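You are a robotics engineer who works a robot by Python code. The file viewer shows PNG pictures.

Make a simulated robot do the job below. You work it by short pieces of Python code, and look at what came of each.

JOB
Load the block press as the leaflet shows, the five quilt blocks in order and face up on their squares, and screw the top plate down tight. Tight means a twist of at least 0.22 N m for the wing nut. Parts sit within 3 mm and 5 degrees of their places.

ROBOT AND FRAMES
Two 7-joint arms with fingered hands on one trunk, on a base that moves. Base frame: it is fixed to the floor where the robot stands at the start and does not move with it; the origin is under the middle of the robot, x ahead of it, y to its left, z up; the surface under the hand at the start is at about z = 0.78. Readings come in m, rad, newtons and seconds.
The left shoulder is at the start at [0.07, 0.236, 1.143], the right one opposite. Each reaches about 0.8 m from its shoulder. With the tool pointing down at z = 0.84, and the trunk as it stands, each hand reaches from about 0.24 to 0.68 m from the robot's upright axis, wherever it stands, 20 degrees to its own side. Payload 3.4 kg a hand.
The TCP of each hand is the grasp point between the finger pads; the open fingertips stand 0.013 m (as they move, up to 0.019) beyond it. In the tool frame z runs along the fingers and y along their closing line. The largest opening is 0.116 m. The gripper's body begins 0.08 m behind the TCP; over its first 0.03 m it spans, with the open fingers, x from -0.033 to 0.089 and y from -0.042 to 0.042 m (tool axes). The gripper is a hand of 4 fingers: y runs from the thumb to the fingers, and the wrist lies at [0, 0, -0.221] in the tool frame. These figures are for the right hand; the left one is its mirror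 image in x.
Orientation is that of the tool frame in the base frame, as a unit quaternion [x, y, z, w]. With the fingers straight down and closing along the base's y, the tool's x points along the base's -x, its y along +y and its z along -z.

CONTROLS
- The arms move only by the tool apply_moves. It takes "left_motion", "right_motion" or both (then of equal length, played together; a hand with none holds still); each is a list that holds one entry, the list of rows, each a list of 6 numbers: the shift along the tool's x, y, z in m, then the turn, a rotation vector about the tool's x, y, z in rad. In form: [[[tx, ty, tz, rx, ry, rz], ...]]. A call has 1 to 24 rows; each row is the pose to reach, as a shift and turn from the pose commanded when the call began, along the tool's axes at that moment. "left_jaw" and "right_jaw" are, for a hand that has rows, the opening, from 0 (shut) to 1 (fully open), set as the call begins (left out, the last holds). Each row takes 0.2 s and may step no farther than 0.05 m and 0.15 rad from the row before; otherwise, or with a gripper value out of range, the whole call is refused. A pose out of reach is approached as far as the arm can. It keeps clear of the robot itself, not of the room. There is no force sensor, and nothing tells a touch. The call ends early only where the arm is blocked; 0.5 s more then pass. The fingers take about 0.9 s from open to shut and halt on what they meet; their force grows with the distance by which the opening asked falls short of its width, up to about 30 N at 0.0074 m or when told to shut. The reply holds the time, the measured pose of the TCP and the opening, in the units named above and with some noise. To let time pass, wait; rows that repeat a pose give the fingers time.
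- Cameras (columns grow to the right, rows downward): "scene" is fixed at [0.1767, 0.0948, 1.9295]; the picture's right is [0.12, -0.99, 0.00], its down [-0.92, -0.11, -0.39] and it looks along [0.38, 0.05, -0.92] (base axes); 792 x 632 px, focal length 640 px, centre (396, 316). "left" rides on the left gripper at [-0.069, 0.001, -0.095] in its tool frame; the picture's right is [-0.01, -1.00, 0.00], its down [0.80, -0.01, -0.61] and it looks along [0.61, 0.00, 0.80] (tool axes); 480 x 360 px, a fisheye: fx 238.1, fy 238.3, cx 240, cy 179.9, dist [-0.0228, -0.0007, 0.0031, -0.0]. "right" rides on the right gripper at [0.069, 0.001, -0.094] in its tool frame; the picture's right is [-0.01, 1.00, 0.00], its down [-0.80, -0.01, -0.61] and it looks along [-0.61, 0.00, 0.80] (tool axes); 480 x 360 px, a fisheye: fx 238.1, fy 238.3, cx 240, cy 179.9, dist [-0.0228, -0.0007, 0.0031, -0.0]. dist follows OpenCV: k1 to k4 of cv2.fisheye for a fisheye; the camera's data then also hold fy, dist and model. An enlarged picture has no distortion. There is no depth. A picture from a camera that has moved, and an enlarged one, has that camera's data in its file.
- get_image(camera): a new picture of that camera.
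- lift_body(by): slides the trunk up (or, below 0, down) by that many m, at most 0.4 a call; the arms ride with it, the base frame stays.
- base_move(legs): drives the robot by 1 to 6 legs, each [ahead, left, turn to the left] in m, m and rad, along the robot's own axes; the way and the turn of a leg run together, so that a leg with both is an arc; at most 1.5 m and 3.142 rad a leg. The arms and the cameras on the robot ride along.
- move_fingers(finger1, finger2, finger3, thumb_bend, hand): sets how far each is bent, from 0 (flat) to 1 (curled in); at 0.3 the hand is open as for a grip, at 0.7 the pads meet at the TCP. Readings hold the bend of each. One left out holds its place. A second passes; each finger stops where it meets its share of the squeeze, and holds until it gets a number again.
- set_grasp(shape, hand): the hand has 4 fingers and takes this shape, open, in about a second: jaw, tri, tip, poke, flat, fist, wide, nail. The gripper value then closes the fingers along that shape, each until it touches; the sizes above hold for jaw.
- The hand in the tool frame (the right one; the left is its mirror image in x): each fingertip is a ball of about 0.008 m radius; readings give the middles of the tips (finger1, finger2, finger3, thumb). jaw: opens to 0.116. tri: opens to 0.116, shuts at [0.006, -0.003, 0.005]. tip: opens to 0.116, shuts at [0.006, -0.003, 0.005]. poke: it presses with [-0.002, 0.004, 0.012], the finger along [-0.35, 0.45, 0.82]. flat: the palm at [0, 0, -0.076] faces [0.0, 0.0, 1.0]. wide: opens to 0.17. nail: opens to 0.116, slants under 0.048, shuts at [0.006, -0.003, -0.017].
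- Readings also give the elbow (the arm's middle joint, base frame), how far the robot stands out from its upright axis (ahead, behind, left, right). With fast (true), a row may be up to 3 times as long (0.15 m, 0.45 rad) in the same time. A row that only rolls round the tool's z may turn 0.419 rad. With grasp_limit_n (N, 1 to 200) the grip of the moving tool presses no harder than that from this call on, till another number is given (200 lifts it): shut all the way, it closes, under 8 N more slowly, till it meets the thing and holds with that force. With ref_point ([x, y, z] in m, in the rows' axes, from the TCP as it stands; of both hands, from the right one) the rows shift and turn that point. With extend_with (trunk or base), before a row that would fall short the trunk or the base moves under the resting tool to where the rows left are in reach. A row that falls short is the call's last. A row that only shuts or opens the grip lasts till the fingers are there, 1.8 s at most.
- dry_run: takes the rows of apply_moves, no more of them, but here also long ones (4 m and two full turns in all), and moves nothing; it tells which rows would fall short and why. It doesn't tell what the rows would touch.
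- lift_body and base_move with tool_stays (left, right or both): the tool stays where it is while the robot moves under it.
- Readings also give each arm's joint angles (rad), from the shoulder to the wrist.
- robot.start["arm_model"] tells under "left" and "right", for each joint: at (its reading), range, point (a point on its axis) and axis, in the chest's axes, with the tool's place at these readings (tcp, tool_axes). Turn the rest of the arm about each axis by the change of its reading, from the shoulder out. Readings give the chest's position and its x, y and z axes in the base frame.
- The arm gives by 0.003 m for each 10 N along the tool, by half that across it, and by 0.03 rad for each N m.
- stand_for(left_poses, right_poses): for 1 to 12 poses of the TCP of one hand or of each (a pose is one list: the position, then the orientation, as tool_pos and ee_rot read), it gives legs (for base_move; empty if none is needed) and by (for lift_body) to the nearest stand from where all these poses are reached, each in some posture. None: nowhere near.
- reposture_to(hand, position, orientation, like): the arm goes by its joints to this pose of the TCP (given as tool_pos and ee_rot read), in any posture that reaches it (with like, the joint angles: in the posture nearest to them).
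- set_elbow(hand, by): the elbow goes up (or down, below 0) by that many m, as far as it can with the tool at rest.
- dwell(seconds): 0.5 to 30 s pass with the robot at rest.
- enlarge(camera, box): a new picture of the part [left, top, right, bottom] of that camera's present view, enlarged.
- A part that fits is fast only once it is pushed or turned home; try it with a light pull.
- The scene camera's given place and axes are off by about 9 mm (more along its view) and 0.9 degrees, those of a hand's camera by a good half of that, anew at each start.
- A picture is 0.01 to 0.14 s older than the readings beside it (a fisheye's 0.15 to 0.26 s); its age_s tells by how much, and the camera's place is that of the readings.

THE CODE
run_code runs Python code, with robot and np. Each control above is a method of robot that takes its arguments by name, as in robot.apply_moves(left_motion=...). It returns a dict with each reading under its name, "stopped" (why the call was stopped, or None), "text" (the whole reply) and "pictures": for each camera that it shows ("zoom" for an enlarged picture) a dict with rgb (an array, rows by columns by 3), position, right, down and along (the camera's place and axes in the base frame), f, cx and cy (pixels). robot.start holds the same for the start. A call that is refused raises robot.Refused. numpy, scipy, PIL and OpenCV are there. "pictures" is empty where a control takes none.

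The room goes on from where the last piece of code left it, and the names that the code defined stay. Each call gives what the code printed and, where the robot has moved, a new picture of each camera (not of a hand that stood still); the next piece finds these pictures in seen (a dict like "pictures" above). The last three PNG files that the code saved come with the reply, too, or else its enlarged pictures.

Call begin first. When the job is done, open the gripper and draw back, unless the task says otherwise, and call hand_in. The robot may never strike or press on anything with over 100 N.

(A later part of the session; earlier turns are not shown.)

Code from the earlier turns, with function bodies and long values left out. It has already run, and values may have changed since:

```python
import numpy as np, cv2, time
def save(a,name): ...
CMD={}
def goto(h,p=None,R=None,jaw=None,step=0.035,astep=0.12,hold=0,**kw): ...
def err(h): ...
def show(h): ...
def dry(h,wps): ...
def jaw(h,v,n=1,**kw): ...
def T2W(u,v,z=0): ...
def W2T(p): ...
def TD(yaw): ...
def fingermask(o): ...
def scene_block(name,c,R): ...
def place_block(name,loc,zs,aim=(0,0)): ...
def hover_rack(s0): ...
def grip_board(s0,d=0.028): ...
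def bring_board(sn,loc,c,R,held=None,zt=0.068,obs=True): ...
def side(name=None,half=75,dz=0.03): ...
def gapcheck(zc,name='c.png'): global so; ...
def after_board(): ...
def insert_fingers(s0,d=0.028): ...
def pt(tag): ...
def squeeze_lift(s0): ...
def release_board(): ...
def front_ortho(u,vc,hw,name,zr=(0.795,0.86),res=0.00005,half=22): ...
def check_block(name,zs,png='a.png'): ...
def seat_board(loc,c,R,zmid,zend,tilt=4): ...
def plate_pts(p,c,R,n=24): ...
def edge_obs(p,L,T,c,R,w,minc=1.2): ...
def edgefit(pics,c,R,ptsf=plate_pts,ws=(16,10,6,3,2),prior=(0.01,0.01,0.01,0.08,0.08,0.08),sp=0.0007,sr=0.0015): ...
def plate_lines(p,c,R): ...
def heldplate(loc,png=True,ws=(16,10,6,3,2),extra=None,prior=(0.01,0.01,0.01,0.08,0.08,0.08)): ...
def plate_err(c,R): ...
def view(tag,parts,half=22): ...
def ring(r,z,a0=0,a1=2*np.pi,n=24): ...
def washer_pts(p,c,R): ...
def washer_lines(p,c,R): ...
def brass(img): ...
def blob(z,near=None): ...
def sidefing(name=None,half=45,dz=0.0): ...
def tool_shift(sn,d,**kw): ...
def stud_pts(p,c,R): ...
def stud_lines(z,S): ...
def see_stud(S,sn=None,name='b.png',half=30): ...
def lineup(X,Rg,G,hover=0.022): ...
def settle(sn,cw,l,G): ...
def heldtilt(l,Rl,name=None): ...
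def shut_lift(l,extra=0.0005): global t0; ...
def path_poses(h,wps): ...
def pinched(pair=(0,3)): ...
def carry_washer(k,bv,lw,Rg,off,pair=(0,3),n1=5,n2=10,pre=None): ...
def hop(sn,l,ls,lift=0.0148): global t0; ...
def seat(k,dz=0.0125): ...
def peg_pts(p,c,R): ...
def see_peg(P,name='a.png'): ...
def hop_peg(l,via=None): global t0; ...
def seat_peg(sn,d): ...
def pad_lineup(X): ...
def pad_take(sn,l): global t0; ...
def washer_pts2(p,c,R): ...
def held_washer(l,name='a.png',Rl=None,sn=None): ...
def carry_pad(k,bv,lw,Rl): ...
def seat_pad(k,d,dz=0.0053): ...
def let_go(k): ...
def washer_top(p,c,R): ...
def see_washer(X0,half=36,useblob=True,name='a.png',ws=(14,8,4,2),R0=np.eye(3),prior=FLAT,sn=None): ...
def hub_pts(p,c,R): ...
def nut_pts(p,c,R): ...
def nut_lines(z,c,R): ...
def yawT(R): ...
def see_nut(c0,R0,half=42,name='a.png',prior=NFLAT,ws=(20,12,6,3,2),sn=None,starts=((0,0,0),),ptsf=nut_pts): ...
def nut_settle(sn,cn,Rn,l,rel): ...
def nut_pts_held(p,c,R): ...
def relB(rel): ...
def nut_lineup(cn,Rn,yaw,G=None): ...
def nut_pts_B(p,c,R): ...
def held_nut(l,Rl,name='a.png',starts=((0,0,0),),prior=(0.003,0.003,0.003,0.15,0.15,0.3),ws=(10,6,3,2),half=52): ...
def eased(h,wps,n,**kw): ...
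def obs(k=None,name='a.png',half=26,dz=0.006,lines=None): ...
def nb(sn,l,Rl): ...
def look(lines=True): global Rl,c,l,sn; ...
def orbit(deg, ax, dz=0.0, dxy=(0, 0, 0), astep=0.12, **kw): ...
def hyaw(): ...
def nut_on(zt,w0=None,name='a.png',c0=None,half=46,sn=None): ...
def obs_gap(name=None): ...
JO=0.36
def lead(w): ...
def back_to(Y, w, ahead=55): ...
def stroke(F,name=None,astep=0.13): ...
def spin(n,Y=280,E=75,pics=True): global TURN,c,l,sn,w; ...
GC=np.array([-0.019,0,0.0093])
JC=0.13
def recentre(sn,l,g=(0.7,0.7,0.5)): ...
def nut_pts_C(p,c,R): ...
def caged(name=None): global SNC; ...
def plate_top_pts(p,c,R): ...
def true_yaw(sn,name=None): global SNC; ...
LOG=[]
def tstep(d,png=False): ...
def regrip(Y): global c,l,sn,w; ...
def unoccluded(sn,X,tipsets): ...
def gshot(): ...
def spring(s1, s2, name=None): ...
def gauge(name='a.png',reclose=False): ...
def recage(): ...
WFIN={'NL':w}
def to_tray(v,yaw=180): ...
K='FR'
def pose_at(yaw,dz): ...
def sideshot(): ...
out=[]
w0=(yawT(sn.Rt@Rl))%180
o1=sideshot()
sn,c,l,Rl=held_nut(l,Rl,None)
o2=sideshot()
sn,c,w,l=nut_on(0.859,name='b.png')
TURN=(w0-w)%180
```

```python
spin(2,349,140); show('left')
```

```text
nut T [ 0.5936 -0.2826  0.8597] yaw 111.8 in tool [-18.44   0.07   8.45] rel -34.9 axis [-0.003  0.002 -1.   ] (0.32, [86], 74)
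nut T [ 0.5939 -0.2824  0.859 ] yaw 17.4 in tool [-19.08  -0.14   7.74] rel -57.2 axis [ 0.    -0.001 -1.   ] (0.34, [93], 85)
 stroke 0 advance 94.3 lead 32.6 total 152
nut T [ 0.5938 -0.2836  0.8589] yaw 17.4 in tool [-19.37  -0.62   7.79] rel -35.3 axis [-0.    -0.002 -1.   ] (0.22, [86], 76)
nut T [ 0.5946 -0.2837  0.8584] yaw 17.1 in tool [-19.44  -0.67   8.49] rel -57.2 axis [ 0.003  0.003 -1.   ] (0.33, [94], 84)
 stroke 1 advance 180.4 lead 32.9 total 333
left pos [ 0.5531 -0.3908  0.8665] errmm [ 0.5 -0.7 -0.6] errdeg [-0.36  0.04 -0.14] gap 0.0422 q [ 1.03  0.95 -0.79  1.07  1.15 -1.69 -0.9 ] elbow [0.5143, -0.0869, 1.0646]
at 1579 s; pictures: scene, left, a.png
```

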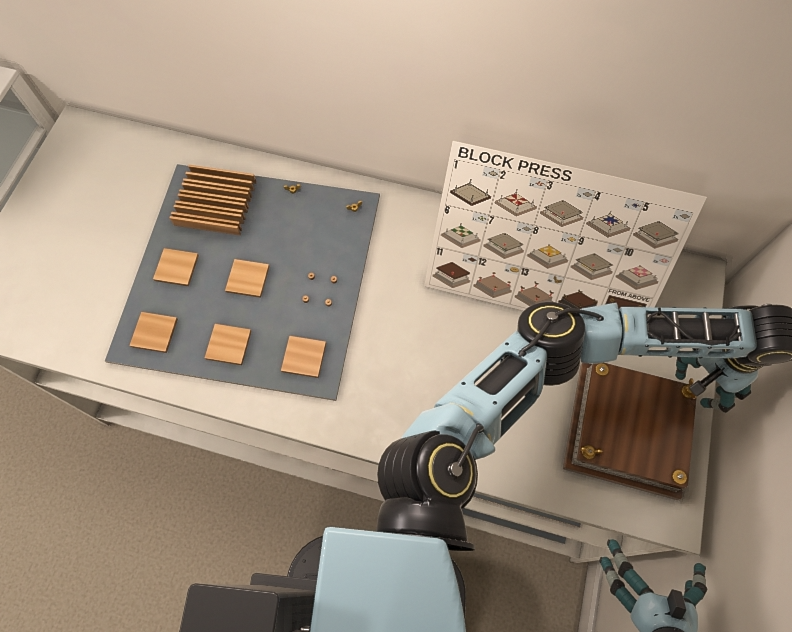

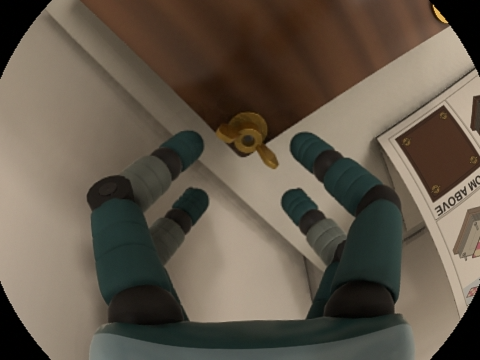

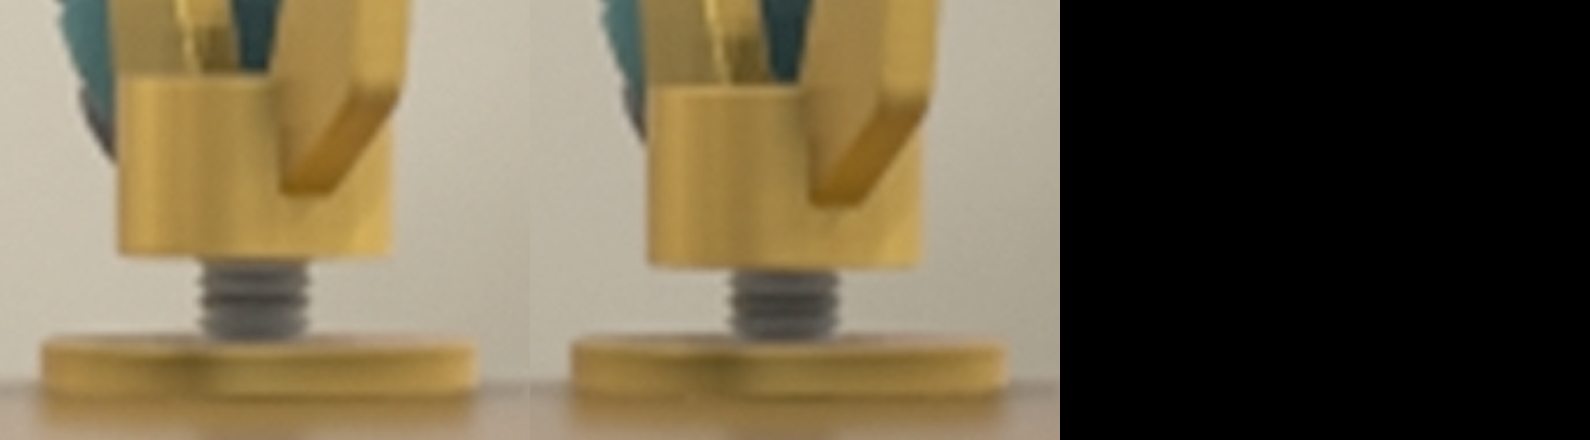

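```python
spin(6,349,140); show('left')
```

```text
nut T [ 0.594  -0.2836  0.8584] yaw 17.1 in tool [-19.53  -0.37   8.59] rel -35.2 axis [ 0.001 -0.002 -1.   ] (0.27, [84], 76)
nut T [ 0.5946 -0.2828  0.8583] yaw 16.1 in tool [-19.77   0.1    9.61] rel -56.3 axis [ 0.003 -0.002 -1.   ] (0.38, [94], 78)
 stroke 0 advance 181.0 lead 33.9 total 514
nut T [ 0.5947 -0.283   0.8582] yaw 16.1 in tool [-19.16   0.56   8.75] rel -35.0 axis [ 0.003 -0.002 -1.   ] (0.27, [86], 73)
nut T [ 0.5931 -0.2827  0.8575] yaw 16.5 in tool [-19.62   0.41   8.88] rel -56.5 axis [-0.002  0.001 -1.   ] (0.35, [97], 80)
 stroke 1 advance 179.7 lead 33.5 total 693
nut T [ 0.5938 -0.2833  0.8575] yaw 16.5 in tool [-18.79  -0.24   9.14] rel -35.3 axis [-0.002  0.003 -1.   ] (0.25, [83], 72)
nut T [ 0.5944 -0.2822  0.8566] yaw 16.3 in tool [-19.91  -0.49   8.82] rel -56.3 axis [-0.001  0.    -1.   ] (0.3, [96], 82)
 stroke 2 advance 180.2 lead 33.7 total 874
nut T [ 0.5948 -0.2822  0.8567] yaw 16.3 in tool [-19.06  -0.01   9.11] rel -35.2 axis [ 0.002 -0.002 -1.   ] (0.22, [84], 74)
nut T [ 0.5938 -0.2833  0.8566] yaw 17.2 in tool [-18.82   0.3    9.77] rel -57.1 axis [-0.001  0.004 -1.   ] (0.39, [95], 80)
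 stroke 3 advance 179.1 lead 32.8 total 1053
nut T [ 0.5944 -0.2836  0.8563] yaw 17.1 in tool [-18.92   0.2    8.74] rel -34.9 axis [-0.005  0.001 -1.   ] (0.25, [85], 78)
nut T [ 0.5948 -0.2836  0.8562] yaw 16.3 in tool [-19.26  -0.32   9.03] rel -56.2 axis [-0.001 -0.002 -1.   ] (0.37, [96], 85)
 stroke 4 advance 180.7 lead 33.7 total 1233
nut T [ 0.5944 -0.2832  0.8556] yaw 16.3 in tool [-18.99   0.1    9.27] rel -34.9 axis [-0.001 -0.005 -1.   ] (0.3, [88], 75)
nut T [ 0.5949 -0.2837  0.8551] yaw 12.2 in tool [-19.59  -0.14   9.06] rel -52.0 axis [-0.004  0.001 -1.   ] (0.32, [92], 81)
 stroke 5 advance 184.1 lead 37.8 total 1418
left pos [ 0.5529 -0.3898  0.8641] errmm [ 0.   0.7 -0.5] errdeg [0.1  0.21 0.12] gap 0.0417 q [ 1.05  0.96 -0.83  1.06  1.17 -1.68 -0.9 ] elbow [0.5138, -0.0868, 1.0678]
at 1677 s; pictures: scene, a.png
```

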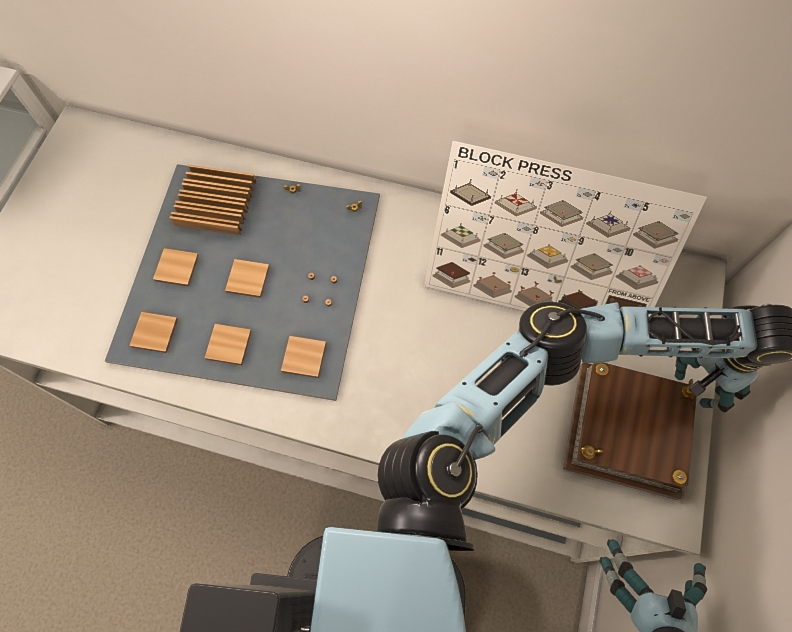

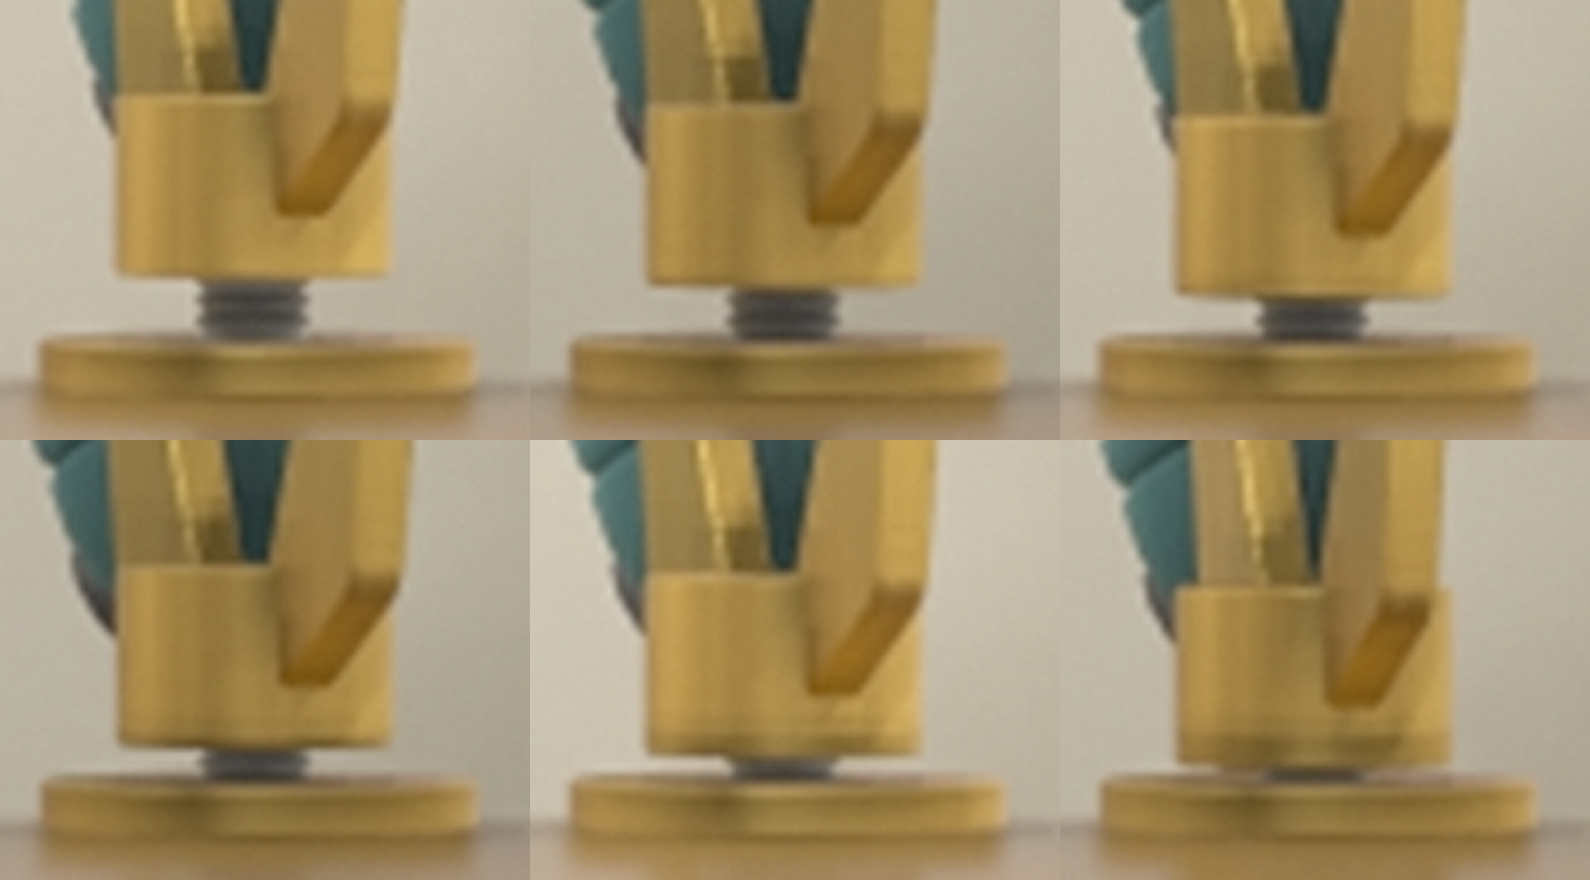

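```python
spin(1,349,140,pics=False); obs_gap('c.png')
regrip(349); print(hyaw())
for d in (20,30,30): 
    ld=tstep(d,png=(d==20))
    if ld<27: break
```

```text
nut T [ 0.5946 -0.2825  0.8555] yaw 12.2 in tool [-19.09   0.03   9.33] rel -35.0 axis [ 0.003 -0.001 -1.   ] (0.24, [86], 73)
nut T [ 0.5955 -0.2827  0.8552] yaw 17.8 in tool [-18.7    0.03   9.75] rel -57.7 axis [-0.001 -0.    -1.   ] (0.41, [96], 82)
 stroke 0 advance 174.5 lead 32.2 total 1592
nut T [ 0.5954 -0.2827  0.8555] yaw 17.7 in tool [-18.78  -0.03   9.53] rel -57.7 axis [-0.001 -0.    -1.   ] (0.42, [95], 82)
wings after opening 17.7
nut T [ 0.5949 -0.2836  0.8558] yaw 17.7 in tool [-18.79  -0.02   9.4 ] rel -35.1 axis [-0.002 -0.001 -1.   ] (0.23, [84], 72)
330.744984887864
nut T [ 0.5942 -0.2822  0.8541] yaw 188.5 in tool [-18.79  -0.12   9.24] rel -57.4 axis [ 0.004 -0.003 -1.   ] (0.42, [56], 53)
   hand 310.7 wings 8.5 lead 32.6 yaw err 0.4 q7 2.197 tips [ 12.  -12.8]
      lag [0.2  0.26 0.35] (0.09, [42, 42, 51], 128)
nut T [ 0.5945 -0.283   0.8546] yaw 156.0 in tool [-18.6   -0.77   9.82] rel -55.2 axis [-0.001  0.005 -1.   ] (0.37, [68], 58)
   hand 280.7 wings 156.0 lead 34.8 yaw err 0.01 q7 1.653 tips [ 15.1 -14.6]
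      lag [-0.02 -0.24  0.09] (0.13, [58, 93, 63], 207)
nut T [ 0.5945 -0.2829  0.8545] yaw 126.5 in tool [-18.83  -0.12   9.73] rel -55.7 axis [ 0.003 -0.001 -1.   ] (0.49, [72], 51)
   hand 250.7 wings 126.5 lead 34.3 yaw err 0.15 q7 1.101 tips [ 15.1 -14.6]
      lag [ 0.21 -0.01  0.19] (0.13, [49, 110, 37], 193)
at 1712 s; pictures: scene, left, c.png, b.png, a.png
```

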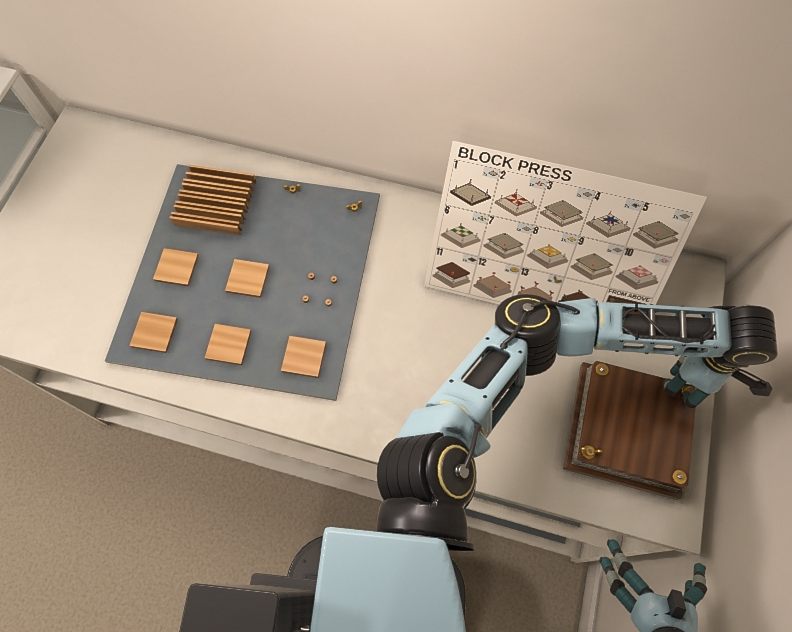

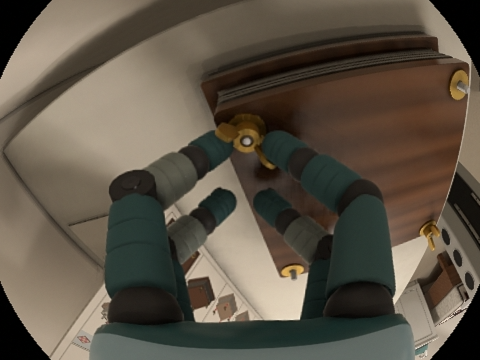

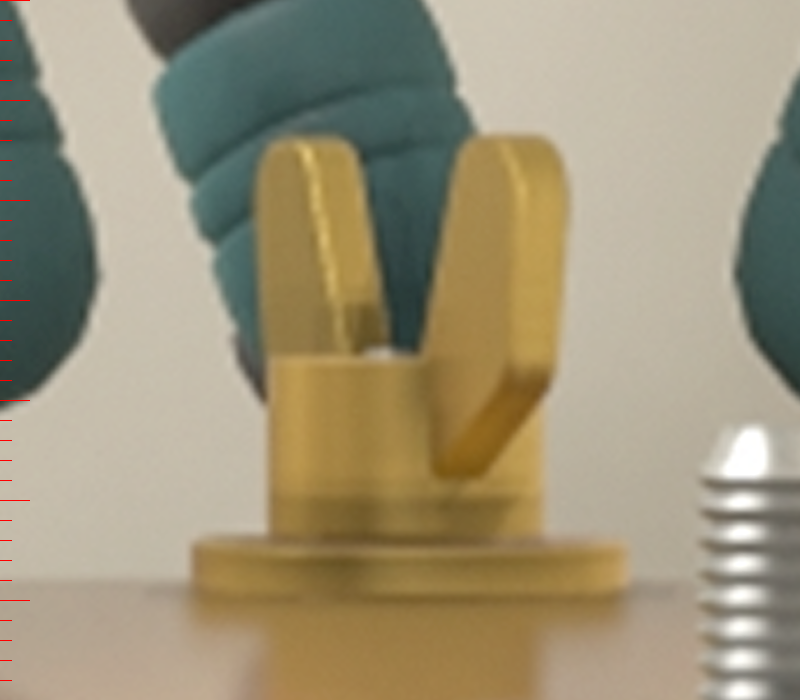

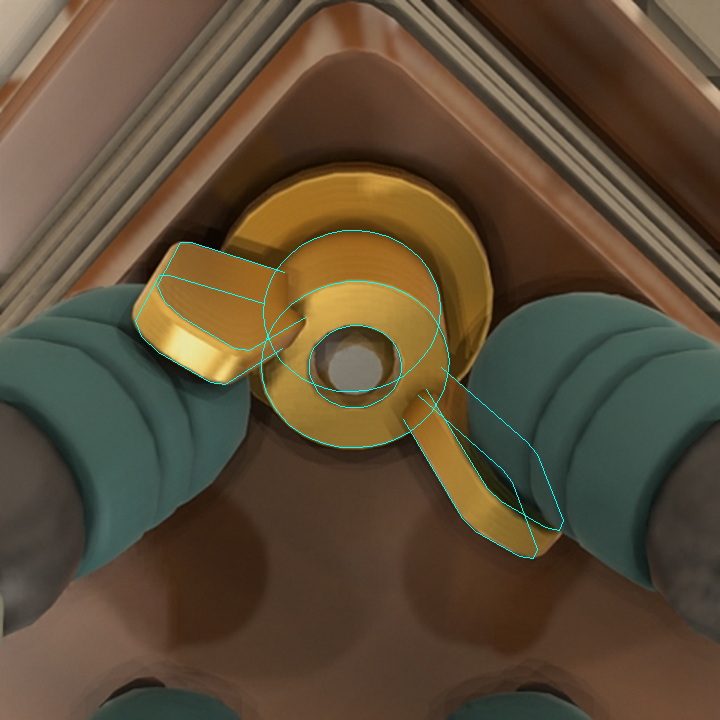

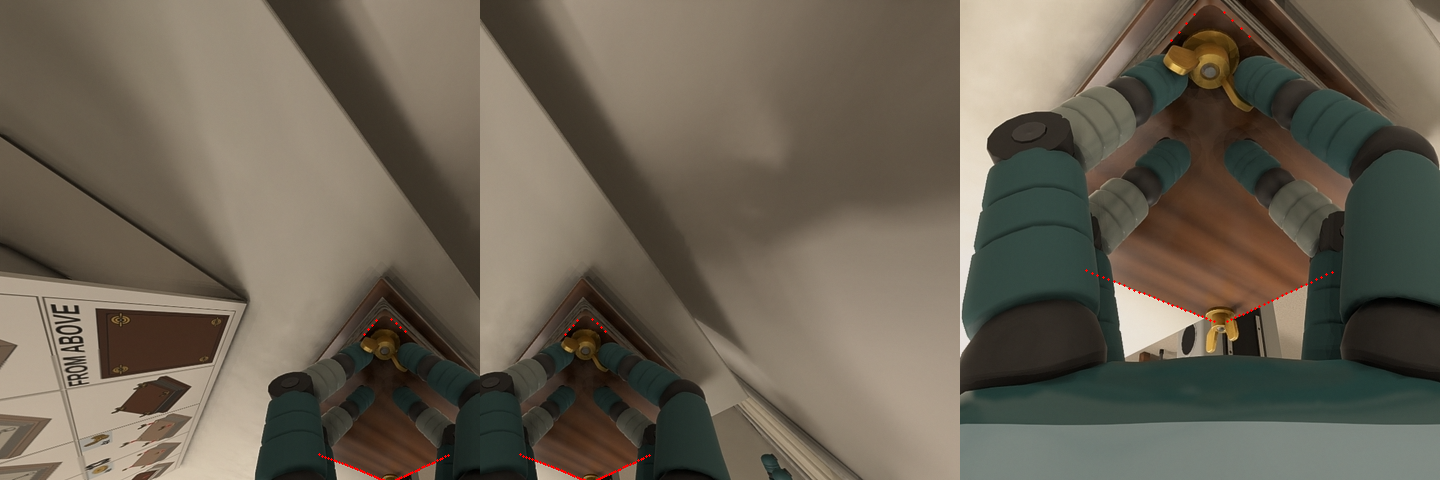

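```python
for d in (30,30,25,20): 
    ld=tstep(d)
    if ld<26.5: break
obs_gap('a.png')
```

```text
nut T [ 0.5949 -0.283   0.8548] yaw 97.3 in tool [-18.97  -0.47   9.47] rel -56.3 axis [-0.002 -0.002 -1.   ] (0.42, [77], 68)
   hand 220.7 wings 97.3 lead 33.7 yaw err 0.24 q7 0.543 tips [ 15.1 -14.6]
      lag [0.02 0.26 0.25] (0.04, [33, 110, 21], 163)
nut T [ 0.5948 -0.2829  0.8544] yaw 68.3 in tool [-18.89  -0.28   9.36] rel -57.3 axis [ 0. -0. -1.] (0.37, [73], 66)
   hand 190.7 wings 68.3 lead 32.7 yaw err 0.27 q7 -0.002 tips [ 15.1 -14.6]
      lag [0.08 0.01 0.31] (0.09, [29, 62, 5], 93)
nut T [ 0.5945 -0.2829  0.8544] yaw 44.7 in tool [-19.15  -0.33   9.35] rel -58.8 axis [ 0.005  0.001 -1.   ] (0.51, [76], 59)
   hand 165.7 wings 44.7 lead 31.2 yaw err 0.13 q7 -0.442 tips [ 15.6 -14.6]
      lag [-0.08 -0.3   0.27] (0.08, [35, 69, 16], 118)
nut T [ 0.594  -0.2828  0.8533] yaw 25.9 in tool [-19.25  -0.     9.31] rel -60.0 axis [-0.002  0.003 -1.   ] (0.41, [80], 70)
   hand 145.7 wings 25.9 lead 30.0 yaw err 0.23 q7 -0.794 tips [ 15.6 -16.2]
      lag [-0.08  0.15  0.24] (0.08, [42, 49, 14], 104)
at 1723 s; pictures: scene, left, a.png
```

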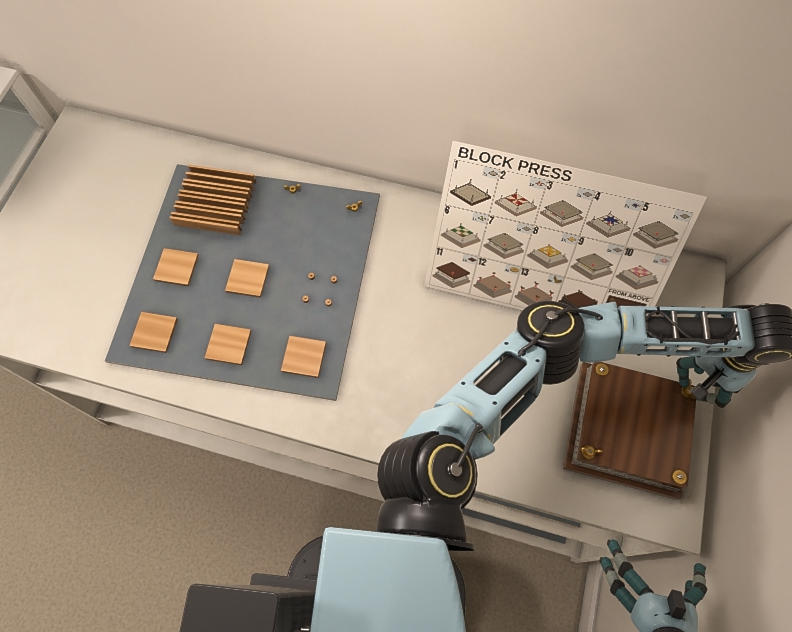

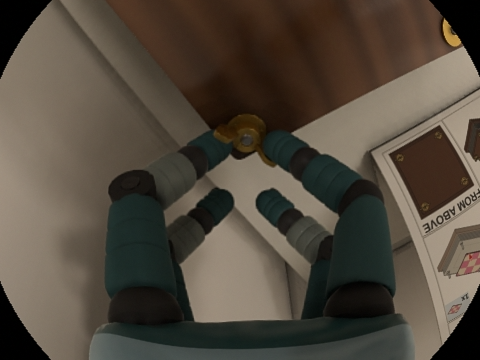

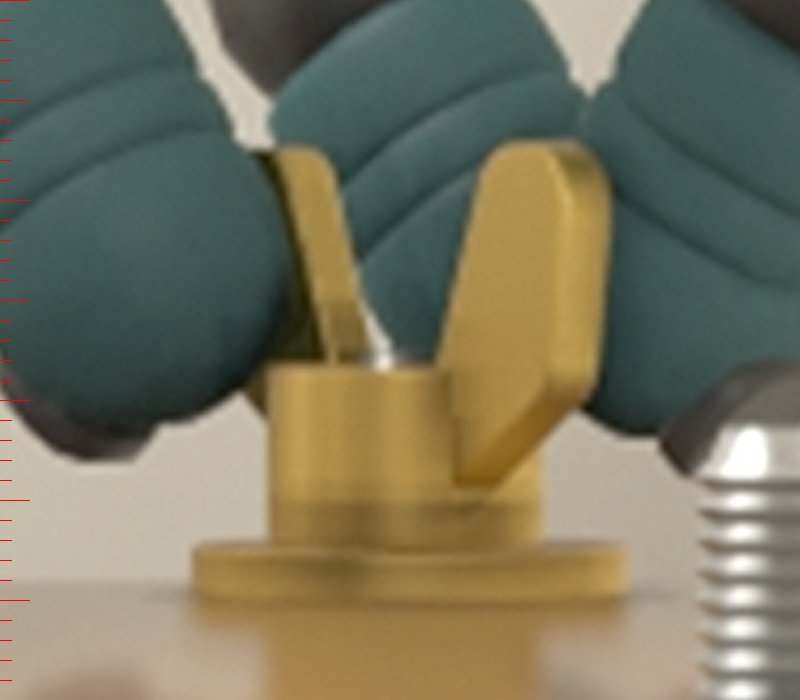

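```python
ld=tstep(12)
Tq,s1,s2=gauge('a.png')
regrip(349); print(hyaw())
for d in (18,12): 
    ld=tstep(d)
    if ld<26: break
```

```text
nut T [ 0.5944 -0.2833  0.855 ] yaw 15.0 in tool [-19.03  -0.18   9.36] rel -61.0 axis [ 0.003 -0.    -1.   ] (0.44, [79], 69)
   hand 133.7 wings 15.0 lead 29.0 yaw err 0.27 q7 -0.995 tips [ 15.6 -16.2]
      lag [-0.15  0.03  0.29] (0.09, [47, 47, 12], 106)
   spring 0.161 deg = 0.09 N m; shift mm [ 0.01 -0.05 -0.25] tilt [-0.05 -0.02] pts 980 plate 420 res 0.03
nut T [ 0.5942 -0.2832  0.8554] yaw 15.4 in tool [-19.42  -0.14   8.67] rel -61.5 axis [ 0.003 -0.    -1.   ] (0.37, [93], 72)
wings after opening 15.4
nut T [ 0.5946 -0.2831  0.8548] yaw 15.6 in tool [-19.69   0.08   7.58] rel -35.2 axis [ 0.006  0.    -1.   ] (0.49, [88], 68)
328.43127706323344
nut T [ 0.5944 -0.2831  0.8548] yaw -167.9 in tool [-18.29  -1.13   9.48] rel -61.5 axis [ 0.002 -0.002 -1.   ] (0.57, [76], 64)
   hand 310.4 wings 12.1 lead 28.5 yaw err 0.3 q7 2.185 tips [ 17.1 -15.4]
      lag [0.11 0.08 0.22] (0.06, [38, 38, 52], 121)
nut T [ 0.5946 -0.2826  0.8544] yaw 179.9 in tool [-18.18  -1.09   9.41] rel -61.3 axis [-0.001  0.    -1.   ] (0.4, [74], 59)
   hand 298.4 wings 179.9 lead 28.7 yaw err 0.25 q7 1.976 tips [ 16.2 -15.4]
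      lag [ 0.   -0.07  0.19] (0.06, [41, 42, 51], 129)
at 1743 s; pictures: scene, left, a.png
```

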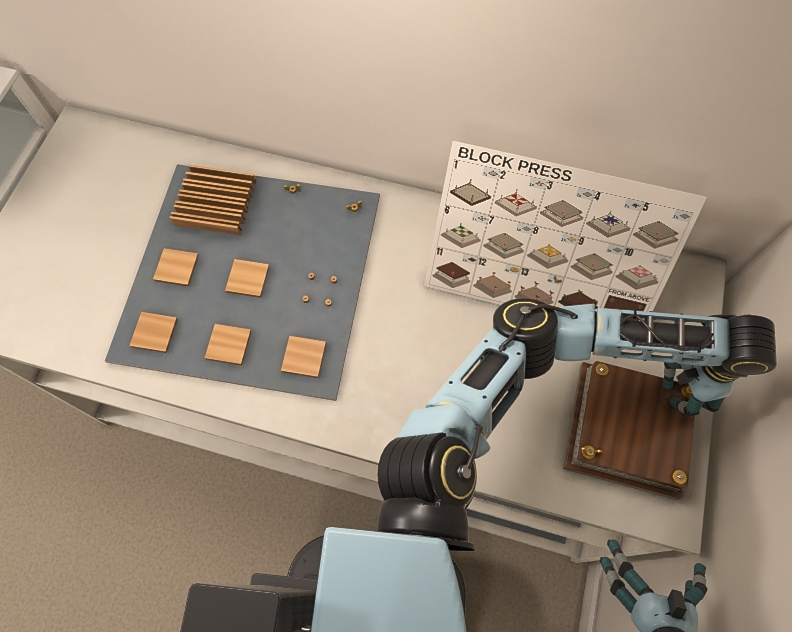

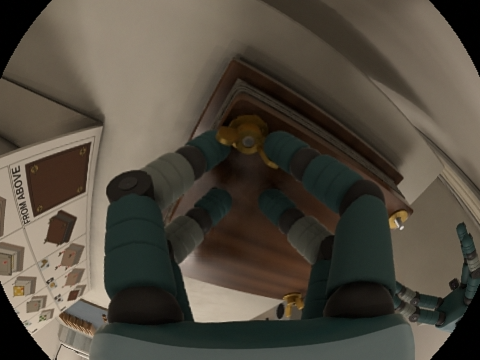

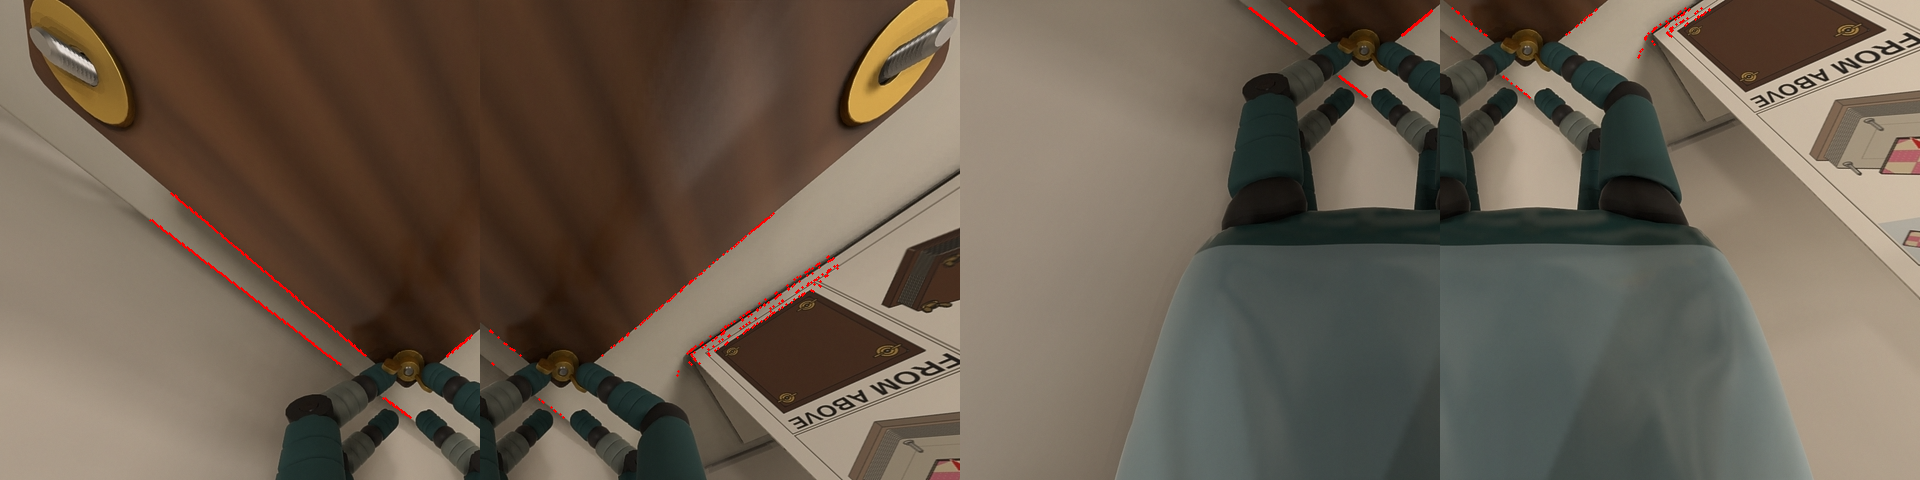

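```python
def tstep2(d,fix=True):
    global LC
    dxy=np.zeros(3)
    if fix and LC is not None:
        e=(LC-GC)*[0.5,0.5,0]
        if np.abs(e).max()>0.0002: dxy=CMD['left'][1]@e
    orbit(d,GC,dz=-d/360*0.0007,dxy=dxy,astep=0.05)
    sn,c1,w1,l1,ld=caged(None); lag,info=true_yaw(sn,None); LC=l1
    print('      lag',lag.round(2),info[:3]); LOG.append((K,hyaw(),w1,ld,lag[2],err('left')[1][2])); return ld
LC=np.array([-0.01818,-0.00109,0.0094])
for d in (15,15,15,12): 
    ld=tstep2(d)
    if ld<25.5: break
Tq,s1,s2=gauge('a.png')
```

```text
nut T [ 0.5938 -0.283   0.854 ] yaw 165.2 in tool [-18.19  -0.87   9.47] rel -61.5 axis [ 0.002 -0.001 -1.   ] (0.43, [71], 57)
   hand 283.4 wings 165.2 lead 28.5 yaw err 0.33 q7 1.703 tips [ 16.1 -14.4]
      lag [0.17 0.08 0.46] (0.13, [60, 93, 66], 210)
nut T [ 0.5939 -0.2826  0.8546] yaw 150.7 in tool [-18.58  -0.3    9.73] rel -61.8 axis [-0.    -0.003 -1.   ] (0.29, [66], 56)
   hand 268.4 wings 150.7 lead 28.2 yaw err 0.48 q7 1.436 tips [ 16.1 -15.9]
      lag [-0.03  0.15  0.59] (0.12, [56, 101, 60], 209)
nut T [ 0.5937 -0.2829  0.8547] yaw 137.4 in tool [-19.11   0.15   9.5 ] rel -63.5 axis [ 0.    -0.002 -1.   ] (0.34, [71], 50)
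   hand 253.4 wings 137.4 lead 26.5 yaw err 0.55 q7 1.161 tips [ 16.1 -16.3]
      lag [0.08 0.14 0.49] (0.15, [57, 121, 48], 214)
nut T [ 0.5935 -0.2828  0.8541] yaw 124.6 in tool [-18.69   0.26   9.51] rel -62.5 axis [ 0.002 -0.001 -1.   ] (0.39, [73], 55)
   hand 241.4 wings 124.6 lead 27.5 yaw err 0.69 q7 0.941 tips [ 16.6 -15.6]
      lag [ 0.05 -0.07  0.62] (0.08, [38, 109, 25], 168)
   spring 0.424 deg = 0.25 N m; shift mm [0.02 1.15 0.85] tilt [-0.03 -0.05] pts 581 plate 117 res 0.07
at 1753 s; pictures: scene, left, a.png
```

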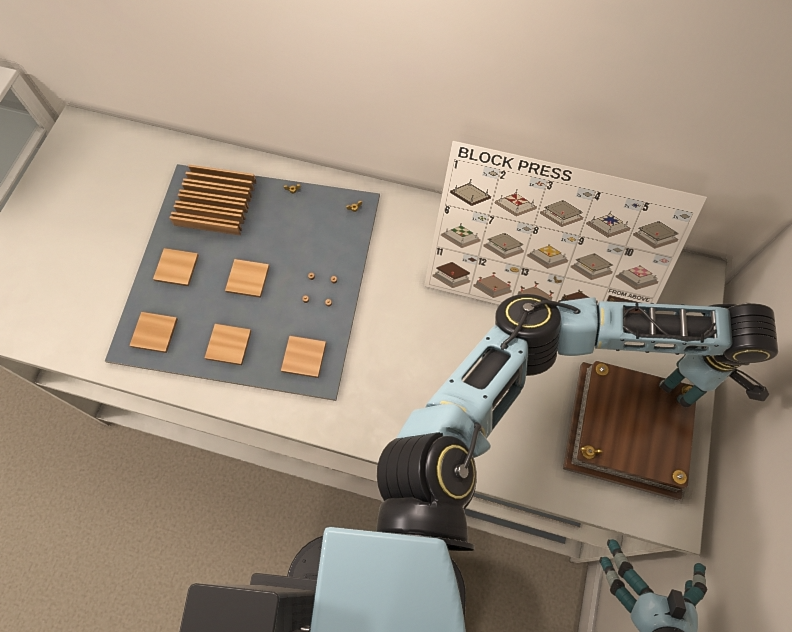

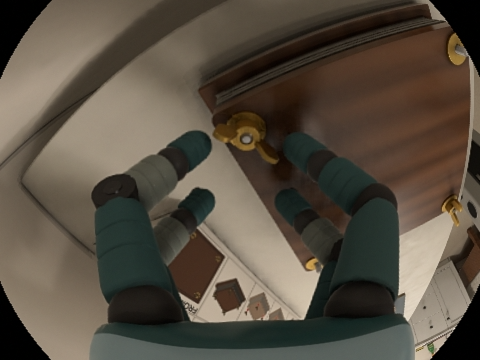

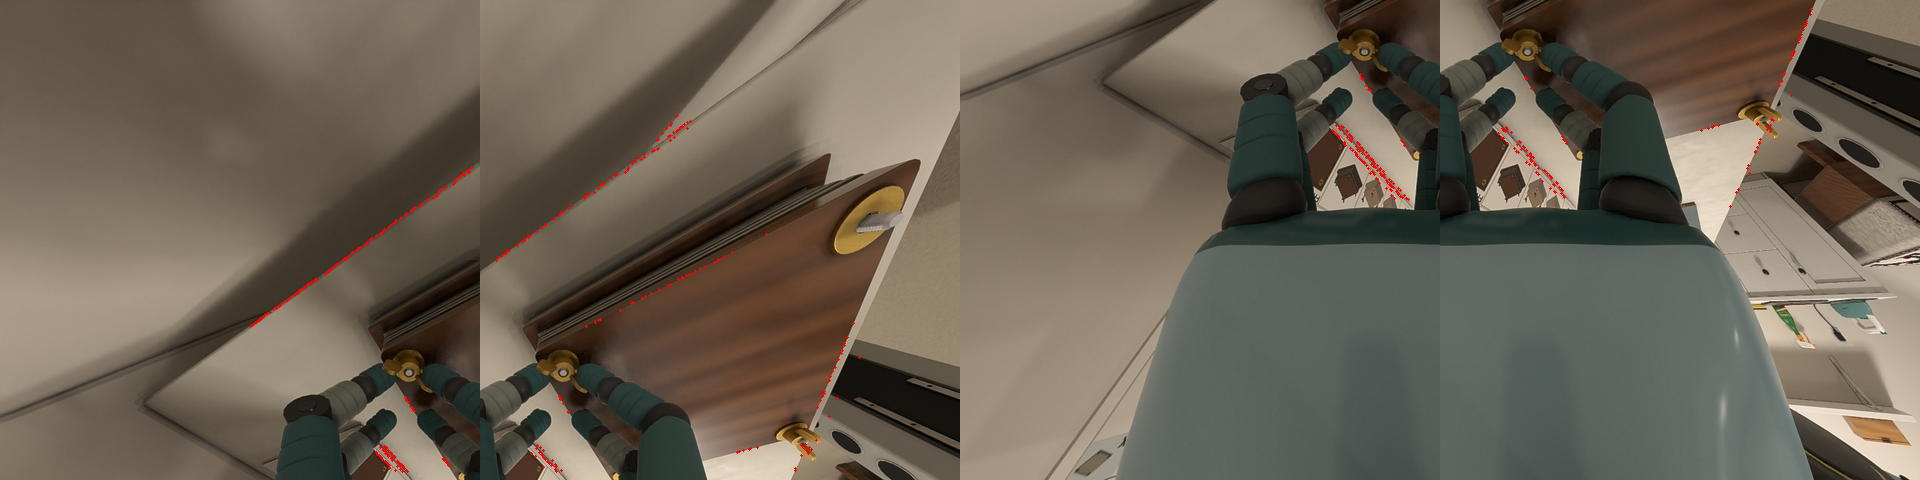

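```python
recage(); LC=None
for d in (10,12,12,8): 
    ld=tstep2(d)
    if ld<24.5: break
Tq,s1,s2=gauge('a.png')
```

```text
nut T [ 0.5938 -0.2839  0.8547] yaw 123.4 in tool [-19.37   0.62   9.57] rel -65.5 axis [-0.004 -0.002 -1.   ] (0.29, [71], 57)
   hand 237.4 wings 123.4 lead 24.5 yaw err 0.39 q7 0.862 tips [ 15.8 -16.2]
      lag [-0.14  0.28  0.48] (0.1, [31, 104, 16], 147)
   spring 0.392 deg = 0.23 N m; shift mm [ 0.13  0.75 -0.08] tilt [ 0.02 -0.04] pts 663 plate 128 res 0.08
at 1761 s; pictures: scene, left, a.png
```

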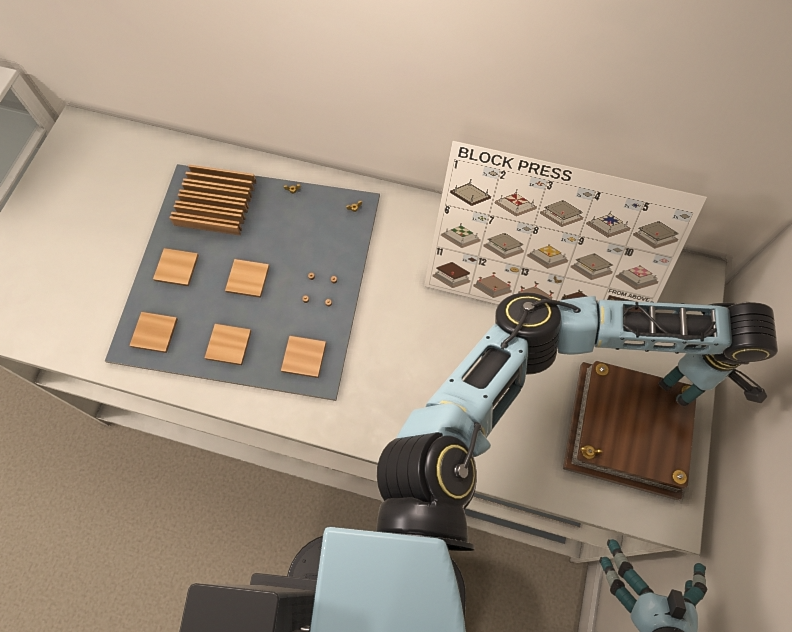

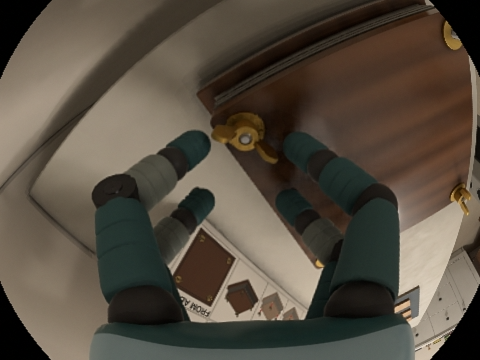

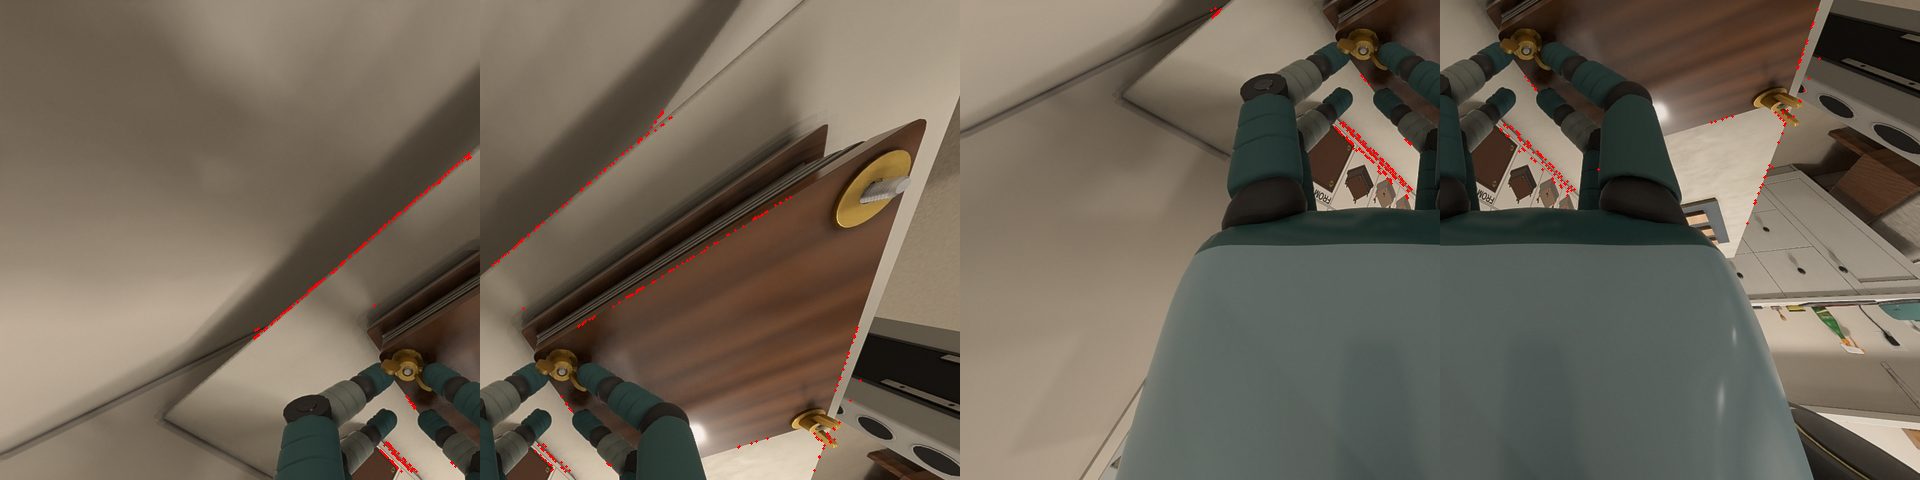

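```python
def recage2():
    global sn,c,w,l,LC
    orbit(-16,GC,astep=0.13)
    sn,c,w,l=nut_on(c[2],(hyaw()-90-42)%180,c0=c,name=None); recentre(sn,l); jaw('left',JC,1); orbit(10,GC,astep=0.07); LC=None
recage2()
for d in (12,12,12,8): 
    ld=tstep2(d)
    if ld<21.5: break
Tq,s1,s2=gauge('a.png')
```

```text
nut T [ 0.5944 -0.2829  0.8545] yaw 123.3 in tool [-19.66   0.66   9.96] rel -50.0 axis [ 0.002 -0.    -1.   ] (0.32, [84], 65)
nut T [ 0.5941 -0.2833  0.8544] yaw 116.6 in tool [-18.96   0.08   9.47] rel -64.7 axis [-0.001 -0.001 -1.   ] (0.37, [79], 61)
   hand 231.4 wings 116.6 lead 25.3 yaw err 0.43 q7 0.75 tips [ 16.7 -15.5]
      lag [-0.06  0.17  0.56] (0.07, [24, 103, 11], 136)
nut T [ 0.5942 -0.283   0.8545] yaw 104.3 in tool [-18.8   -0.07   9.58] rel -64.3 axis [-0.001 -0.    -1.   ] (0.44, [75], 62)
   hand 219.4 wings 104.3 lead 25.7 yaw err 0.61 q7 0.531 tips [ 16.7 -16. ]
      lag [-0.06  0.14  0.72] (0.04, [25, 100, 12], 136)
nut T [ 0.5949 -0.2829  0.855 ] yaw 92.5 in tool [-18.89   0.22   9.39] rel -64.5 axis [-0.003  0.001 -1.   ] (0.4, [76], 63)
   hand 207.4 wings 92.5 lead 25.5 yaw err 0.62 q7 0.311 tips [ 16.7 -16.6]
      lag [-0.25  0.17  0.63] (0.06, [26, 55, 8], 88)
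nut T [ 0.5937 -0.2836  0.8544] yaw 85.3 in tool [-18.86   0.52   9.24] rel -64.9 axis [-0.002 -0.002 -1.   ] (0.58, [71], 57)
   hand 199.4 wings 85.3 lead 25.1 yaw err 1.0 q7 0.166 tips [ 16.7 -14.6]
      lag [0.12 0.33 2.03] (0.46, [27, 56, 7], 67)
   spring 0.644 deg = 0.37 N m; shift mm [ 0.1  -0.29 -0.09] tilt [0.06 0.07] pts 464 plate 232 res 0.07
at 1775 s; pictures: scene, left, a.png
```

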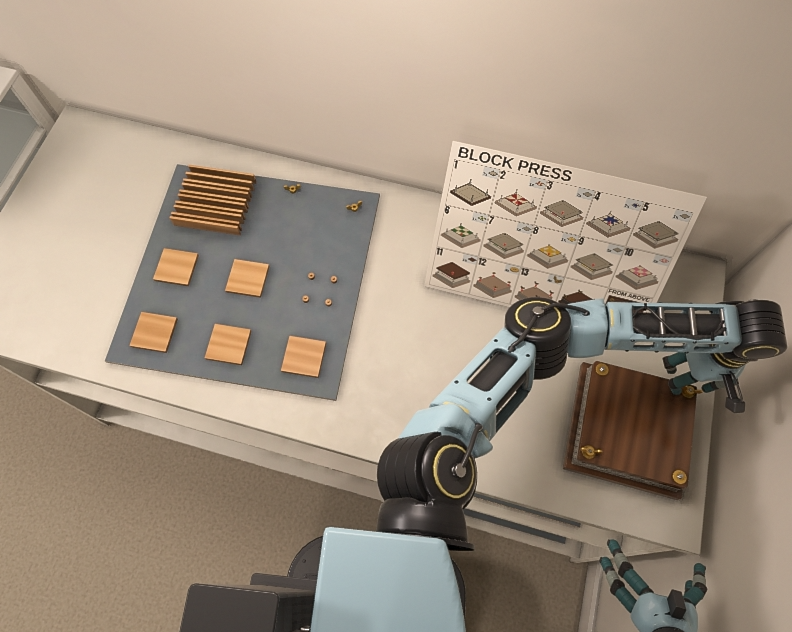

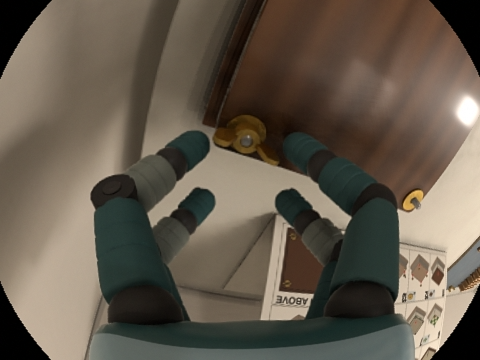

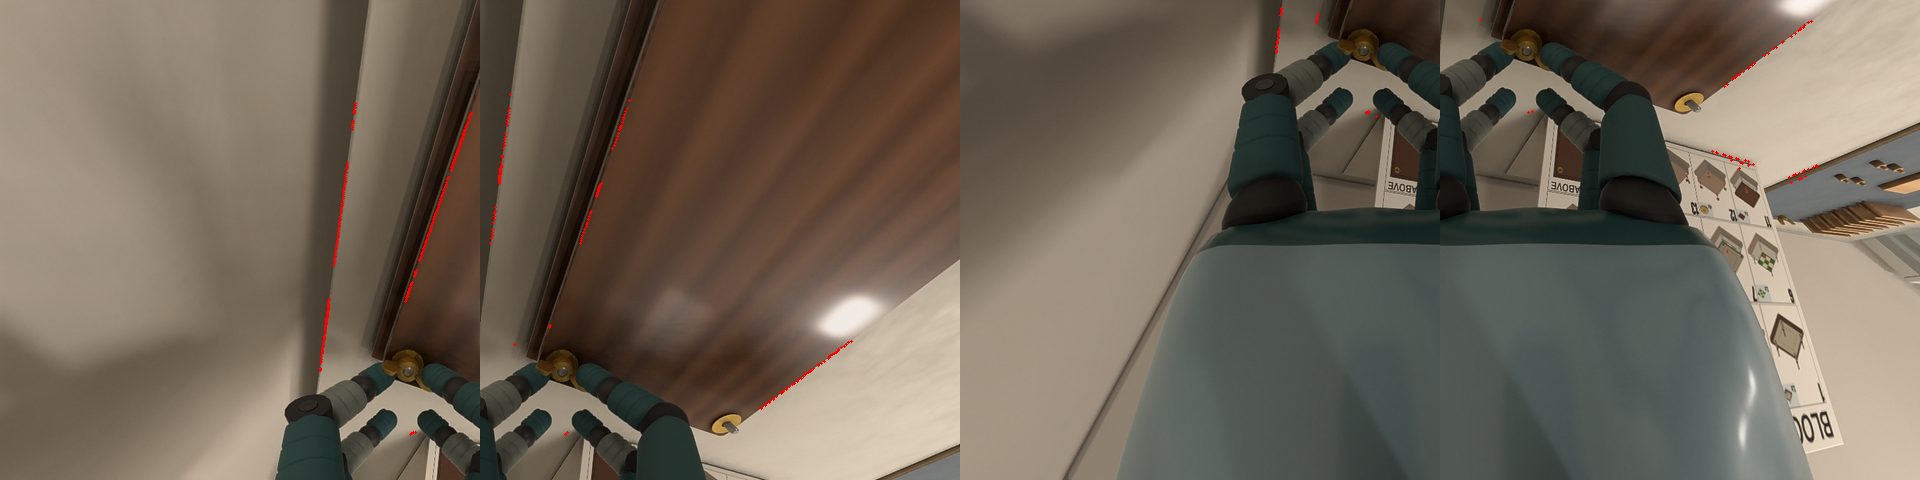

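```python
jaw('left',JO,1); sn,c,w,l=nut_on(c[2],85,c0=c,name=None); WFIN['FR']=w; print(WFIN)
obs_gap('c.png')
goto('left',CMD['left'][0]+[0,0,0.03],step=0.015)
to_tray(0.56,180); show('left')
print(W2T(CMD['left'][0]))
n3=T2W(0.831,0.396,0.7957); n1=T2W(0.838,0.534,0.7957)
print(dry('left',[(T2W(0.79,0.40,0.87),TD(180))]))
```

```text
nut T [ 0.5943 -0.2835  0.8543] yaw 85.9 in tool [-18.98   0.11   8.74] rel -66.1 axis [-0.004 -0.002 -1.   ] (0.39, [94], 72)
{'NL': np.float64(96.47961890701366), 'FR': np.float64(85.87367626937488)}
base T [  0.0396   0.5568 -80.0697] out [0.522, 0.263, 0.549, 0.332]
left pos [0.5972 0.2565 0.9098] errmm [0. 0. 0.] errdeg [0. 0. 0.] gap 0.0421 q [ 0.7   2.11 -0.96  2.18  1.81 -1.2  -0.01] elbow [0.6098, 0.5477, 1.2357]
[0.5479 0.3496 0.9098]
every row is in reach
left fingertips at the last pose, as now bent (base frame): [[0.822, 0.243, 0.867], [0.859, 0.237, 0.867], [0.868, 0.294, 0.867], [0.832, 0.3, 0.866]]
at 1782 s; pictures: scene, right, left, c.png
```

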